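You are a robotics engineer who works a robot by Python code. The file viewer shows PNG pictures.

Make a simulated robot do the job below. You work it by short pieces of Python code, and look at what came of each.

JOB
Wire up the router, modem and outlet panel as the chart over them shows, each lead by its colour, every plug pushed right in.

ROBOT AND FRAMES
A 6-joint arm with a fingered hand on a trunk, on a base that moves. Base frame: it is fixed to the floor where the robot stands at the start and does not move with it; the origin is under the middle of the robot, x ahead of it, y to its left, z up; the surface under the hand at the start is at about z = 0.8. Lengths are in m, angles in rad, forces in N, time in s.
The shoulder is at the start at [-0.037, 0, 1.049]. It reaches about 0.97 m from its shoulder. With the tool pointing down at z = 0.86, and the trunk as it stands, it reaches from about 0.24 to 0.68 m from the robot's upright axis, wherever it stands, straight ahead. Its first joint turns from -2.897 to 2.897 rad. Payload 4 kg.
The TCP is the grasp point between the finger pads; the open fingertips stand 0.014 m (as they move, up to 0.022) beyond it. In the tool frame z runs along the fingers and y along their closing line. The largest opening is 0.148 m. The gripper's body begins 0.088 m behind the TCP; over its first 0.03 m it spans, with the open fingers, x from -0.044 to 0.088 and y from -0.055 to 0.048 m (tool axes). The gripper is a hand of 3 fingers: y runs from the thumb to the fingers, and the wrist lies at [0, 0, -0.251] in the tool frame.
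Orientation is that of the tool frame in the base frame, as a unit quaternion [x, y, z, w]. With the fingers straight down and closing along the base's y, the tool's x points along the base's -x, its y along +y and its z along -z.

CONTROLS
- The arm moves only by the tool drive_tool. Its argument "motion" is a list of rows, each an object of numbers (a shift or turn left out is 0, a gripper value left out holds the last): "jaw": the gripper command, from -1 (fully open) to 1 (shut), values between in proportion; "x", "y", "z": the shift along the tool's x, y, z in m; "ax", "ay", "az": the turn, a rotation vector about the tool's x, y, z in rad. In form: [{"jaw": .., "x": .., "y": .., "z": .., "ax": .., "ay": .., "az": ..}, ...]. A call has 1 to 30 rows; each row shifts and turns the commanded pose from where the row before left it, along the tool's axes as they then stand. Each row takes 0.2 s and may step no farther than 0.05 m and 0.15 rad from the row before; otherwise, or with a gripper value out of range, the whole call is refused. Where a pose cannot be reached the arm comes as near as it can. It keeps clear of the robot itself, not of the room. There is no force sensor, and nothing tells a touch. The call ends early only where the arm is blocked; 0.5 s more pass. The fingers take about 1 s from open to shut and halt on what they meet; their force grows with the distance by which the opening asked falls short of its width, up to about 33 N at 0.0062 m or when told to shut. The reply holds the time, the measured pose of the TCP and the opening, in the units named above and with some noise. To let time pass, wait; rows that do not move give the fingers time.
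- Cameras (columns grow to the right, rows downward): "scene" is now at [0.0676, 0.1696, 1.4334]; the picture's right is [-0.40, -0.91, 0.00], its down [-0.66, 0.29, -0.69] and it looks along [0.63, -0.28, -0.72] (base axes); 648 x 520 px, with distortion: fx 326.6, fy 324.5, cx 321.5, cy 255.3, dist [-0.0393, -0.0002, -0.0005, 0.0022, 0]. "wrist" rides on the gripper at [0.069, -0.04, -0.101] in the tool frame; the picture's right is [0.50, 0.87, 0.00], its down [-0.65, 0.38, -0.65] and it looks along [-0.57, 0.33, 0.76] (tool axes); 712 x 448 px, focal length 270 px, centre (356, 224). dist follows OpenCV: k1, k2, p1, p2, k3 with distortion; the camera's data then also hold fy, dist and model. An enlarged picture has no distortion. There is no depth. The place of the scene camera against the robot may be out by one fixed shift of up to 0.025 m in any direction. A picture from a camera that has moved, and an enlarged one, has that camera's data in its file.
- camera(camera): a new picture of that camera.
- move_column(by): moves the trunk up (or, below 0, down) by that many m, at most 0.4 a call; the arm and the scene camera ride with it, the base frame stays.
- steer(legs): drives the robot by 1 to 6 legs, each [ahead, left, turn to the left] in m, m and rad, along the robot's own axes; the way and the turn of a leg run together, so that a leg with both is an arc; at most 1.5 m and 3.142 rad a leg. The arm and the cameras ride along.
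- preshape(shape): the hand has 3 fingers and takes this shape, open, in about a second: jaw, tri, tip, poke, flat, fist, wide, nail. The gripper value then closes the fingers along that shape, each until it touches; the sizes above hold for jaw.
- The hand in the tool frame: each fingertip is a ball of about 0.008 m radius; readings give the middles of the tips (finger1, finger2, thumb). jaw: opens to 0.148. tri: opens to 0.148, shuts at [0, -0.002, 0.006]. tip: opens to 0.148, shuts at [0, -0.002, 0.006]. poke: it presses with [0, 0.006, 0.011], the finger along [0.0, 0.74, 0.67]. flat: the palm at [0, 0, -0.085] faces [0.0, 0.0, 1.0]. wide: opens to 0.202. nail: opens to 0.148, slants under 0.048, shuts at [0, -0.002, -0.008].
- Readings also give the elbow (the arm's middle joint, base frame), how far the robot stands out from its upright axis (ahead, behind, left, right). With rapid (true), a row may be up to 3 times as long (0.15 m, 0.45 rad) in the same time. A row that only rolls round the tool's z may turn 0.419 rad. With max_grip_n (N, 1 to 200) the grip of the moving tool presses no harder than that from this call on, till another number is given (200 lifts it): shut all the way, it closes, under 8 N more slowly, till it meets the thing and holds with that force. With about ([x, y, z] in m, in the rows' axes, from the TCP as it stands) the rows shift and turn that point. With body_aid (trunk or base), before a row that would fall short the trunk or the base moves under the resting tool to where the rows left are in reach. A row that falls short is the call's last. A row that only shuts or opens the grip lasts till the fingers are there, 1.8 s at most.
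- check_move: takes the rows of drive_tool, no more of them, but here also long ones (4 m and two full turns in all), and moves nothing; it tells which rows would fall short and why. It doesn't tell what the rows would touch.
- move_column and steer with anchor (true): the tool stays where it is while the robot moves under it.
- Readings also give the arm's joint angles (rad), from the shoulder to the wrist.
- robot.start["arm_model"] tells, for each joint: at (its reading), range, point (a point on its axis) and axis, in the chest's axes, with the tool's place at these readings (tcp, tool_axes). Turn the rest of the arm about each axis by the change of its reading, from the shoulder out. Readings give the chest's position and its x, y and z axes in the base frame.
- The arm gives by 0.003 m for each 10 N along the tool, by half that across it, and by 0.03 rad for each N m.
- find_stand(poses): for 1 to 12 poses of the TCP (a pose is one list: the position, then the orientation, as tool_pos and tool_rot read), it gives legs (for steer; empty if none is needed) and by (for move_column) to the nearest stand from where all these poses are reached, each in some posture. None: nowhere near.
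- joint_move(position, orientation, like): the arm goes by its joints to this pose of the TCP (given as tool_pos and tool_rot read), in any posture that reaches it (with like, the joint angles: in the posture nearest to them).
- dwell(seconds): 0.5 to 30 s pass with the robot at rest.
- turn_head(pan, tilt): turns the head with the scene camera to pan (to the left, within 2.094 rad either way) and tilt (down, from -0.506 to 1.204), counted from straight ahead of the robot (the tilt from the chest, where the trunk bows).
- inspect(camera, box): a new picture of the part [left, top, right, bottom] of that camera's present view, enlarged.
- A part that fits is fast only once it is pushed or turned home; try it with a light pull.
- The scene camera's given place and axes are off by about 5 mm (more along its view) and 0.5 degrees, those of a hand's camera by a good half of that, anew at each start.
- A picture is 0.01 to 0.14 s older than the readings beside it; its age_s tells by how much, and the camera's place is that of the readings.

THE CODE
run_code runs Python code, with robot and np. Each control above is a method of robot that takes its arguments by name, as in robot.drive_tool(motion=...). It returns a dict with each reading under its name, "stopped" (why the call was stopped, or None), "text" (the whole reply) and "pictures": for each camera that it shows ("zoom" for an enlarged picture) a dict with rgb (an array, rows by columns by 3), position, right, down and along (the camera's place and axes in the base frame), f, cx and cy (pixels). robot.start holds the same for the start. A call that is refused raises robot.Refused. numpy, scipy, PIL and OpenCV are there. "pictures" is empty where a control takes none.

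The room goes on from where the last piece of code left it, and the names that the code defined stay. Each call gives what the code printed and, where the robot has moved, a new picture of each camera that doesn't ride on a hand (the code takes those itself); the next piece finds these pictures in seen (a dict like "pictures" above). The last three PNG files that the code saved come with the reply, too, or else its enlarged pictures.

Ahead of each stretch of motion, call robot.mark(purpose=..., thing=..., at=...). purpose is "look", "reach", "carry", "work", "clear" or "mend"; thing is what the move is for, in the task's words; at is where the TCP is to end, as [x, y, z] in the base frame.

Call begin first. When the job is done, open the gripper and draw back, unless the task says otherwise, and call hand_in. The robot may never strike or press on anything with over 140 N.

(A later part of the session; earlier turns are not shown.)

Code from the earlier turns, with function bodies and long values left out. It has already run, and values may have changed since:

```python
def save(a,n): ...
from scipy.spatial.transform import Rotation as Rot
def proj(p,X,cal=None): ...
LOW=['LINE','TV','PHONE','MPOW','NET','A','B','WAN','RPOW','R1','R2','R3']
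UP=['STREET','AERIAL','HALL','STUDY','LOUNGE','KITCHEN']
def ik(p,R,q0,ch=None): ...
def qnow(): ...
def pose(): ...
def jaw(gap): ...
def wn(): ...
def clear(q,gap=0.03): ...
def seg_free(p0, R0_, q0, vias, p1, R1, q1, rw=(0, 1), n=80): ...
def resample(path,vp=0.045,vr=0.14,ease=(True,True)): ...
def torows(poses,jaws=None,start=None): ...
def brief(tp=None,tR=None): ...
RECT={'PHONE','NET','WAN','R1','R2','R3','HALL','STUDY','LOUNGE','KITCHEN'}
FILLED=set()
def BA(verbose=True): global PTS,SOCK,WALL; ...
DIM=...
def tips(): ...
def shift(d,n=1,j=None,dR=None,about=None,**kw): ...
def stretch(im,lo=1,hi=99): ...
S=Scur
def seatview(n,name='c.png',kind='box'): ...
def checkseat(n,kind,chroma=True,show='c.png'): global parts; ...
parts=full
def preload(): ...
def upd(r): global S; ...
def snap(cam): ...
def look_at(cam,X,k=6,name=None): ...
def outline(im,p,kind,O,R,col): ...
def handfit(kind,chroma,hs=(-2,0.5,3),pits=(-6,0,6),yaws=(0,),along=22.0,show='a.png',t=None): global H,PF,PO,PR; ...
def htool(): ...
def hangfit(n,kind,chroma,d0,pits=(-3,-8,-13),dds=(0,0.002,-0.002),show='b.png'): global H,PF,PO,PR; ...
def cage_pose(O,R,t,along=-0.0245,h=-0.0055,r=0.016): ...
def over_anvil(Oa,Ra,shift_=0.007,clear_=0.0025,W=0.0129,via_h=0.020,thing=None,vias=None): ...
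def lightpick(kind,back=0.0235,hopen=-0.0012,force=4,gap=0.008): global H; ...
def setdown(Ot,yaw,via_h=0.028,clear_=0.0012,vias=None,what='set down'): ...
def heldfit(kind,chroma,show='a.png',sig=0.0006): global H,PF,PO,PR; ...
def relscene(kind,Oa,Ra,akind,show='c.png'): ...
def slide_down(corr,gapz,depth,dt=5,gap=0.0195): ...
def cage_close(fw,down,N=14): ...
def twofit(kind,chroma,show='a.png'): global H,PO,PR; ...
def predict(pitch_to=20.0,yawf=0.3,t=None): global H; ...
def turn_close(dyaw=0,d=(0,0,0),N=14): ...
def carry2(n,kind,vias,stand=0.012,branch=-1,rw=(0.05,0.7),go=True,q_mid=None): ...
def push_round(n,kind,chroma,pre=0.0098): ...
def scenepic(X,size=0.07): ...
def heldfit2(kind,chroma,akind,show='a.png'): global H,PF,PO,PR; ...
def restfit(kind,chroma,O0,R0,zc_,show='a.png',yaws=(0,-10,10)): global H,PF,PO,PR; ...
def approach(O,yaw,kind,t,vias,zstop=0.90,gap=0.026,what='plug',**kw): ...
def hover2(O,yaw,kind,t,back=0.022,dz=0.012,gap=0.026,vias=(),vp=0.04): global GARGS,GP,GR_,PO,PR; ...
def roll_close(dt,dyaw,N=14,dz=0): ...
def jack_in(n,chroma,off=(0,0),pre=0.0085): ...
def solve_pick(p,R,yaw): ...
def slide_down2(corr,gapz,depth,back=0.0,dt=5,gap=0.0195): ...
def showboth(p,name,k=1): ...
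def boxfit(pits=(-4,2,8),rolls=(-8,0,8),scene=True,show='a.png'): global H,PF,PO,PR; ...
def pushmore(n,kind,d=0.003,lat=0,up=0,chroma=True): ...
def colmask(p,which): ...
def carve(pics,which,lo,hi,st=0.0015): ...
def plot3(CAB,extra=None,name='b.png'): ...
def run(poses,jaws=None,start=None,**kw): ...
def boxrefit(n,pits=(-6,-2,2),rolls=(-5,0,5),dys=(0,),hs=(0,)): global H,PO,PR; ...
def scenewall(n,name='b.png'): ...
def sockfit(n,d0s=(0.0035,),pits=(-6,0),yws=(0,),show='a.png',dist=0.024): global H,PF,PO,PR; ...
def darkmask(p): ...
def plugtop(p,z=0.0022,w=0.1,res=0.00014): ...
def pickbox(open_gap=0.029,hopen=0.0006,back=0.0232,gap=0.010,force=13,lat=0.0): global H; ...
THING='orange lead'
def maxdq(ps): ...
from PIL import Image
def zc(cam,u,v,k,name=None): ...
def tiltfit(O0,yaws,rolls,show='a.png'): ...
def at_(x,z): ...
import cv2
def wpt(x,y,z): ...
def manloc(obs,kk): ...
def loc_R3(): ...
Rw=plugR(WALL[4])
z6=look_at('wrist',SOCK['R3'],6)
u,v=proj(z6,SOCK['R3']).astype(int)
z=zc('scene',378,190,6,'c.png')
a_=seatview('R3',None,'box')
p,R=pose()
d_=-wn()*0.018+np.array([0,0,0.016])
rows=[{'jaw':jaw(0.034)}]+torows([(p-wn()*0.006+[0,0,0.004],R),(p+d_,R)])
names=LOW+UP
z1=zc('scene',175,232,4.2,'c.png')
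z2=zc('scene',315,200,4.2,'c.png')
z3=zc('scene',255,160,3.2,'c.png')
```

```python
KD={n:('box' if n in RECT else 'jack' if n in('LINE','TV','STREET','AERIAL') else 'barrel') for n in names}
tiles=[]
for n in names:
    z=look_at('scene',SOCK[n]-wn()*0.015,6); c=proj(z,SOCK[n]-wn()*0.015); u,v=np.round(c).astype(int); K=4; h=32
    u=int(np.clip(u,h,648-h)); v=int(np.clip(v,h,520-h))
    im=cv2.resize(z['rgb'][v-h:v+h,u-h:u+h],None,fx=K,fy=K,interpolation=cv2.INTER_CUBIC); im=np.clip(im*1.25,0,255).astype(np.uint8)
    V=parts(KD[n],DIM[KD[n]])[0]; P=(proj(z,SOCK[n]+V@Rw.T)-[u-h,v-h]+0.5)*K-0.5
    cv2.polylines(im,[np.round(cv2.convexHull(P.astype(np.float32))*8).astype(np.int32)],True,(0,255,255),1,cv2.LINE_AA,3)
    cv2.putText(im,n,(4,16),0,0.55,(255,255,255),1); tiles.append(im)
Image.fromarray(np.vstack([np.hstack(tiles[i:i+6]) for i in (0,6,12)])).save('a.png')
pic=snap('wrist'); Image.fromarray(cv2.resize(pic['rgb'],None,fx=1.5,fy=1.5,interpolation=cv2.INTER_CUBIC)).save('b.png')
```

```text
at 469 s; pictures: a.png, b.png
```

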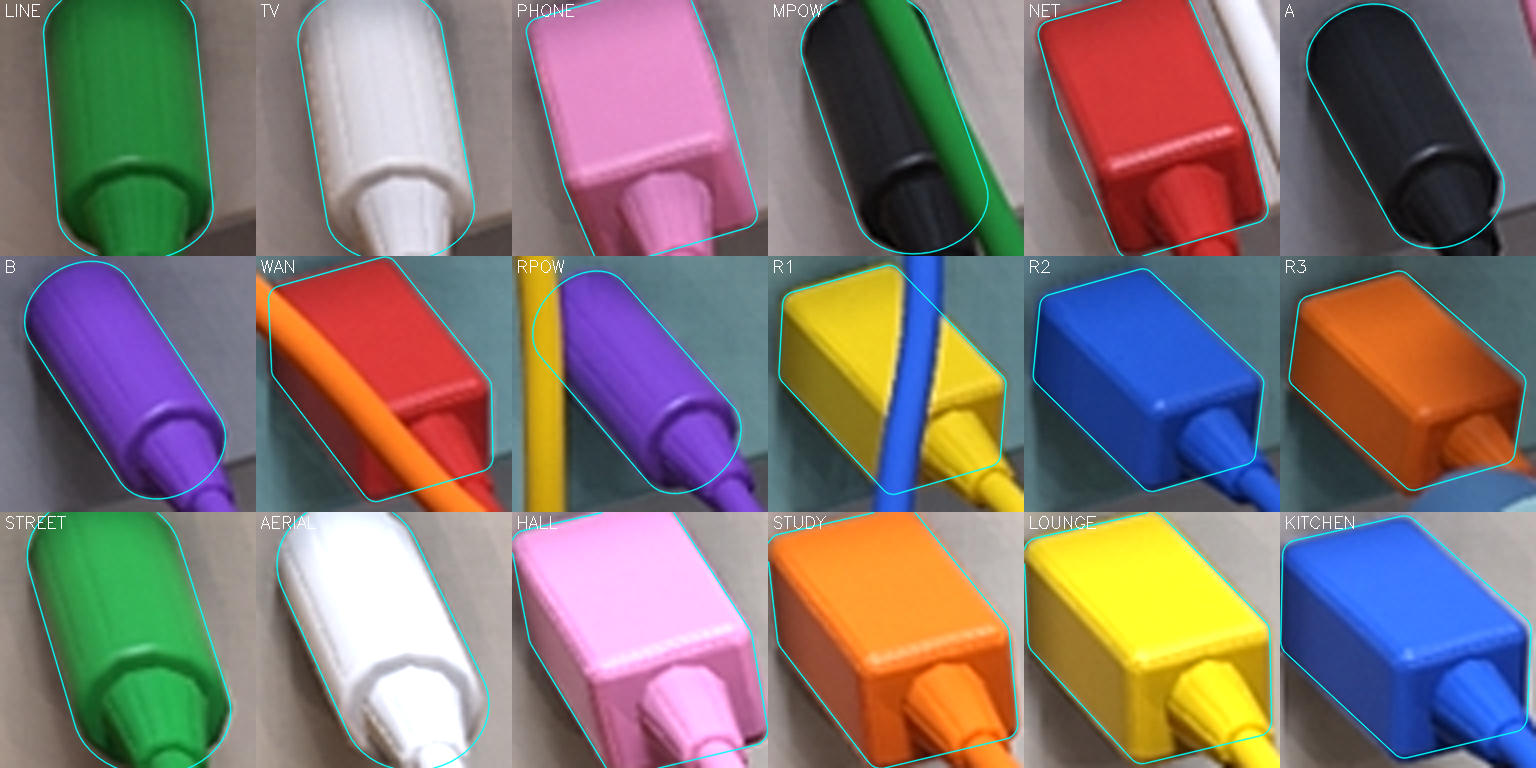

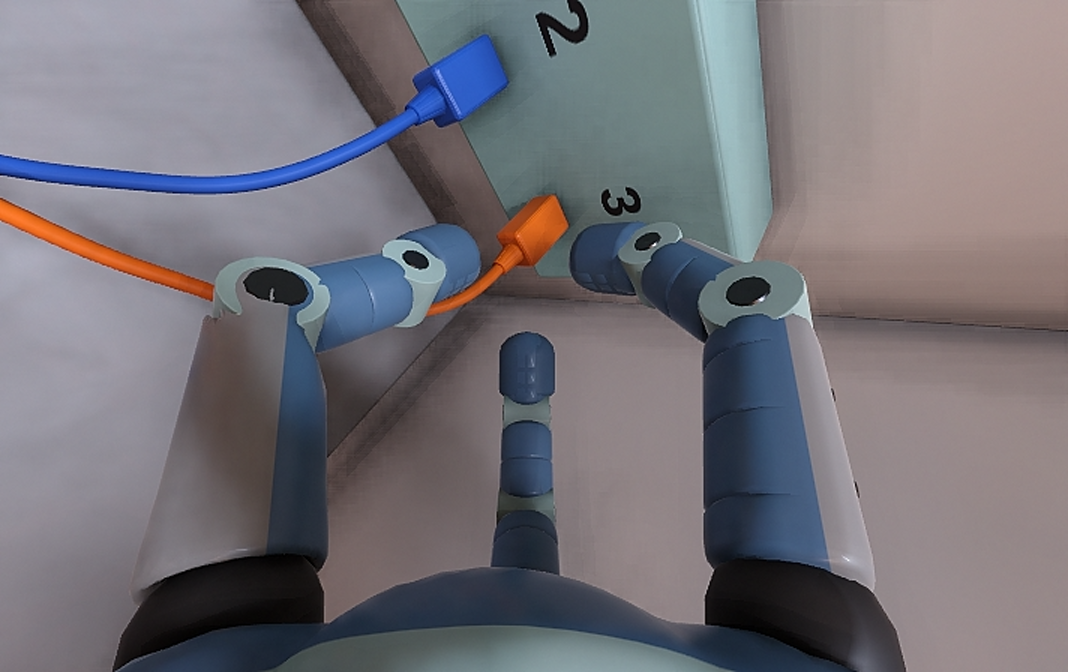

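```python
p,R=pose(); q0=qnow()
pe=np.array([0.61,-0.235,1.01]); Re=Rot.from_euler('z',-14,degrees=True).as_matrix()@R
Re=Rot.from_rotvec(Rw[:,1]*np.radians(8)).as_matrix()@Re
q1,e=ik(pe,Re,q0); print(q1,e)
ps=resample(seg_free(p,R,q0,[p+[-0.045,0.008,0.025]],pe,Re,q1,rw=(0.1,1.0)))
n_=len(ps); gaps=[0.036]*2+list(np.linspace(0.05,0.148,n_-2))
print(n_,np.round(gaps,3))
q=q0.copy()
for (a_,b_),g_ in zip(ps,gaps):
    q,e=ik(a_,b_,q); print(np.round(a_,3),np.round(q,2),{k:round(float(v[0]),3) for k,v in clear(q,g_).items()})
```

```text
[ 0.4859  0.216   1.9258  1.5053  0.2716 -0.7167] 5.254680791620363e-07
7 [0.036 0.036 0.05  0.074 0.099 0.124 0.148]
[ 0.754 -0.314  0.957] [ 0.57  0.73  1.26  1.41  0.58 -0.72] {'table': 0.135, 'wall': 0.082, 'right': 0.012, 'low': 0.037, 'up': 0.111}
[ 0.731 -0.31   0.97 ] [ 0.58  0.65  1.37  1.42  0.55 -0.72] {'table': 0.148, 'wall': 0.104, 'right': 0.025, 'low': 0.059, 'up': 0.117}
[ 0.699 -0.299  0.984] [ 0.57  0.52  1.54  1.44  0.47 -0.72] {'table': 0.159, 'wall': 0.131, 'right': 0.05, 'low': 0.086, 'up': 0.121}
[ 0.668 -0.282  0.995] [ 0.54  0.41  1.68  1.47  0.38 -0.72] {'table': 0.164, 'wall': 0.152, 'right': 0.066, 'low': 0.111, 'up': 0.125}
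[ 0.639 -0.26   1.003] [ 0.51  0.31  1.81  1.49  0.32 -0.72] {'table': 0.167, 'wall': 0.171, 'right': 0.084, 'low': 0.134, 'up': 0.133}
[ 0.62  -0.244  1.008] [ 0.49  0.25  1.89  1.5   0.28 -0.72] {'table': 0.166, 'wall': 0.18, 'right': 0.092, 'low': 0.148, 'up': 0.138}
[ 0.61  -0.235  1.01 ] [ 0.49  0.22  1.93  1.51  0.27 -0.72] {'table': 0.163, 'wall': 0.181, 'right': 0.091, 'low': 0.152, 'up': 0.137}
at 469 s; pictures: none, as the robot has not moved
```

```python
robot.mark(purpose='clear',thing='orange lead',at=pe.tolist())
run(ps,[jaw(g_) for g_ in gaps],max_grip_n=200)
print(S['finger_gap'])
tiles=[]
for n in names:
    z=look_at('scene',SOCK[n]-wn()*0.015,6); c=proj(z,SOCK[n]-wn()*0.015); u,v=np.round(c).astype(int); K=3; h=42
    u=int(np.clip(u,h,648-h)); v=int(np.clip(v,h,520-h))
    im=cv2.resize(z['rgb'][v-h:v+h,u-h:u+h],None,fx=K,fy=K,interpolation=cv2.INTER_CUBIC); im=np.clip(im*1.25,0,255).astype(np.uint8)
    V=parts(KD[n],DIM[KD[n]])[0]; P=(proj(z,SOCK[n]+V@Rw.T)-[u-h,v-h]+0.5)*K-0.5
    cv2.polylines(im,[np.round(cv2.convexHull(P.astype(np.float32))*8).astype(np.int32)],True,(0,255,255),1,cv2.LINE_AA,3)
    cv2.putText(im,n,(4,16),0,0.55,(255,255,255),1); tiles.append(im)
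Image.fromarray(np.vstack([np.hstack(tiles[i:i+6]) for i in (0,6,12)])).save('a.png')
pic=snap('wrist'); Image.fromarray(cv2.resize(pic['rgb'],None,fx=1.5,fy=1.5,interpolation=cv2.INTER_CUBIC)).save('b.png')
```

```text
t 471.2 pos [ 0.6104 -0.2325  1.0094] gap 0.1468 q [ 0.48  0.22  1.93  1.53  0.27 -0.74] stopped None | err mm [ 0.4  2.5 -0.6] rot [ 0.0004 -0.0046 -0.0025]
0.1468
at 471 s; pictures: scene, a.png, b.png
```

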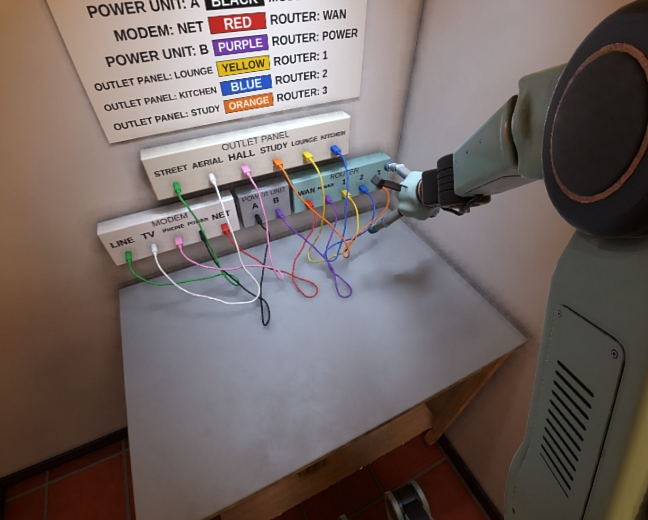

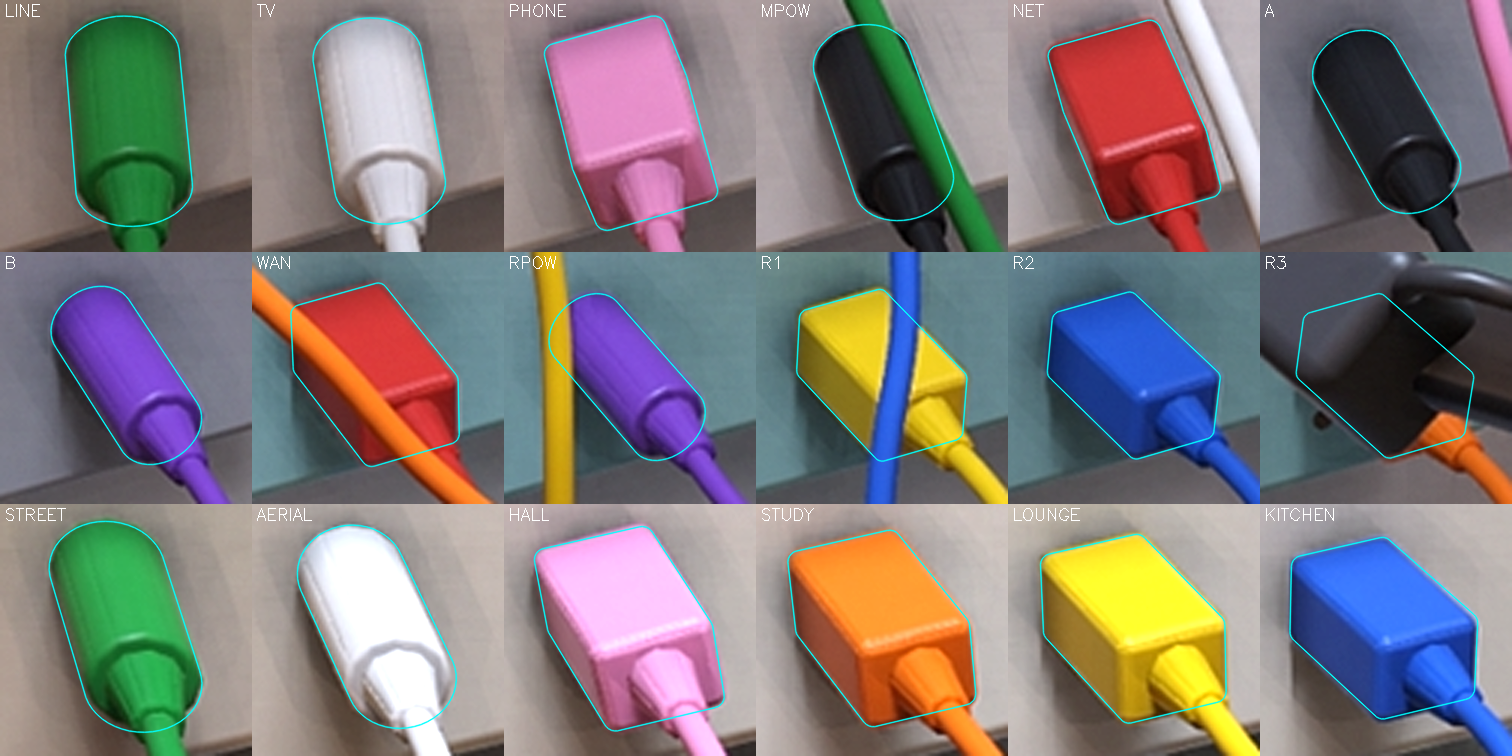

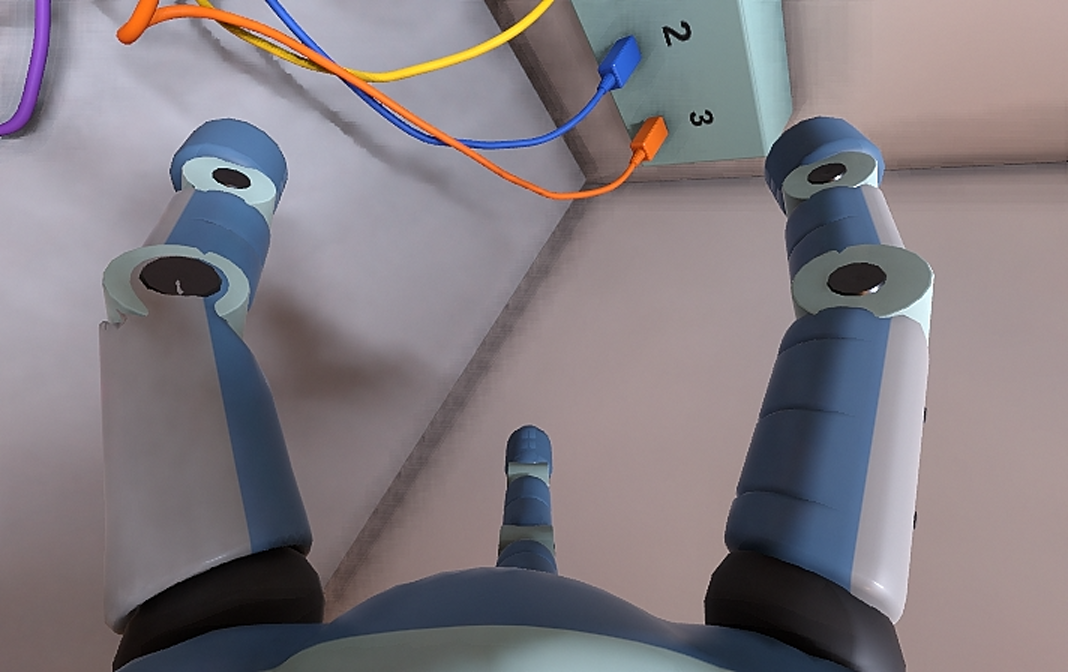

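Request:
hand_in()

```text
Handed in.
```

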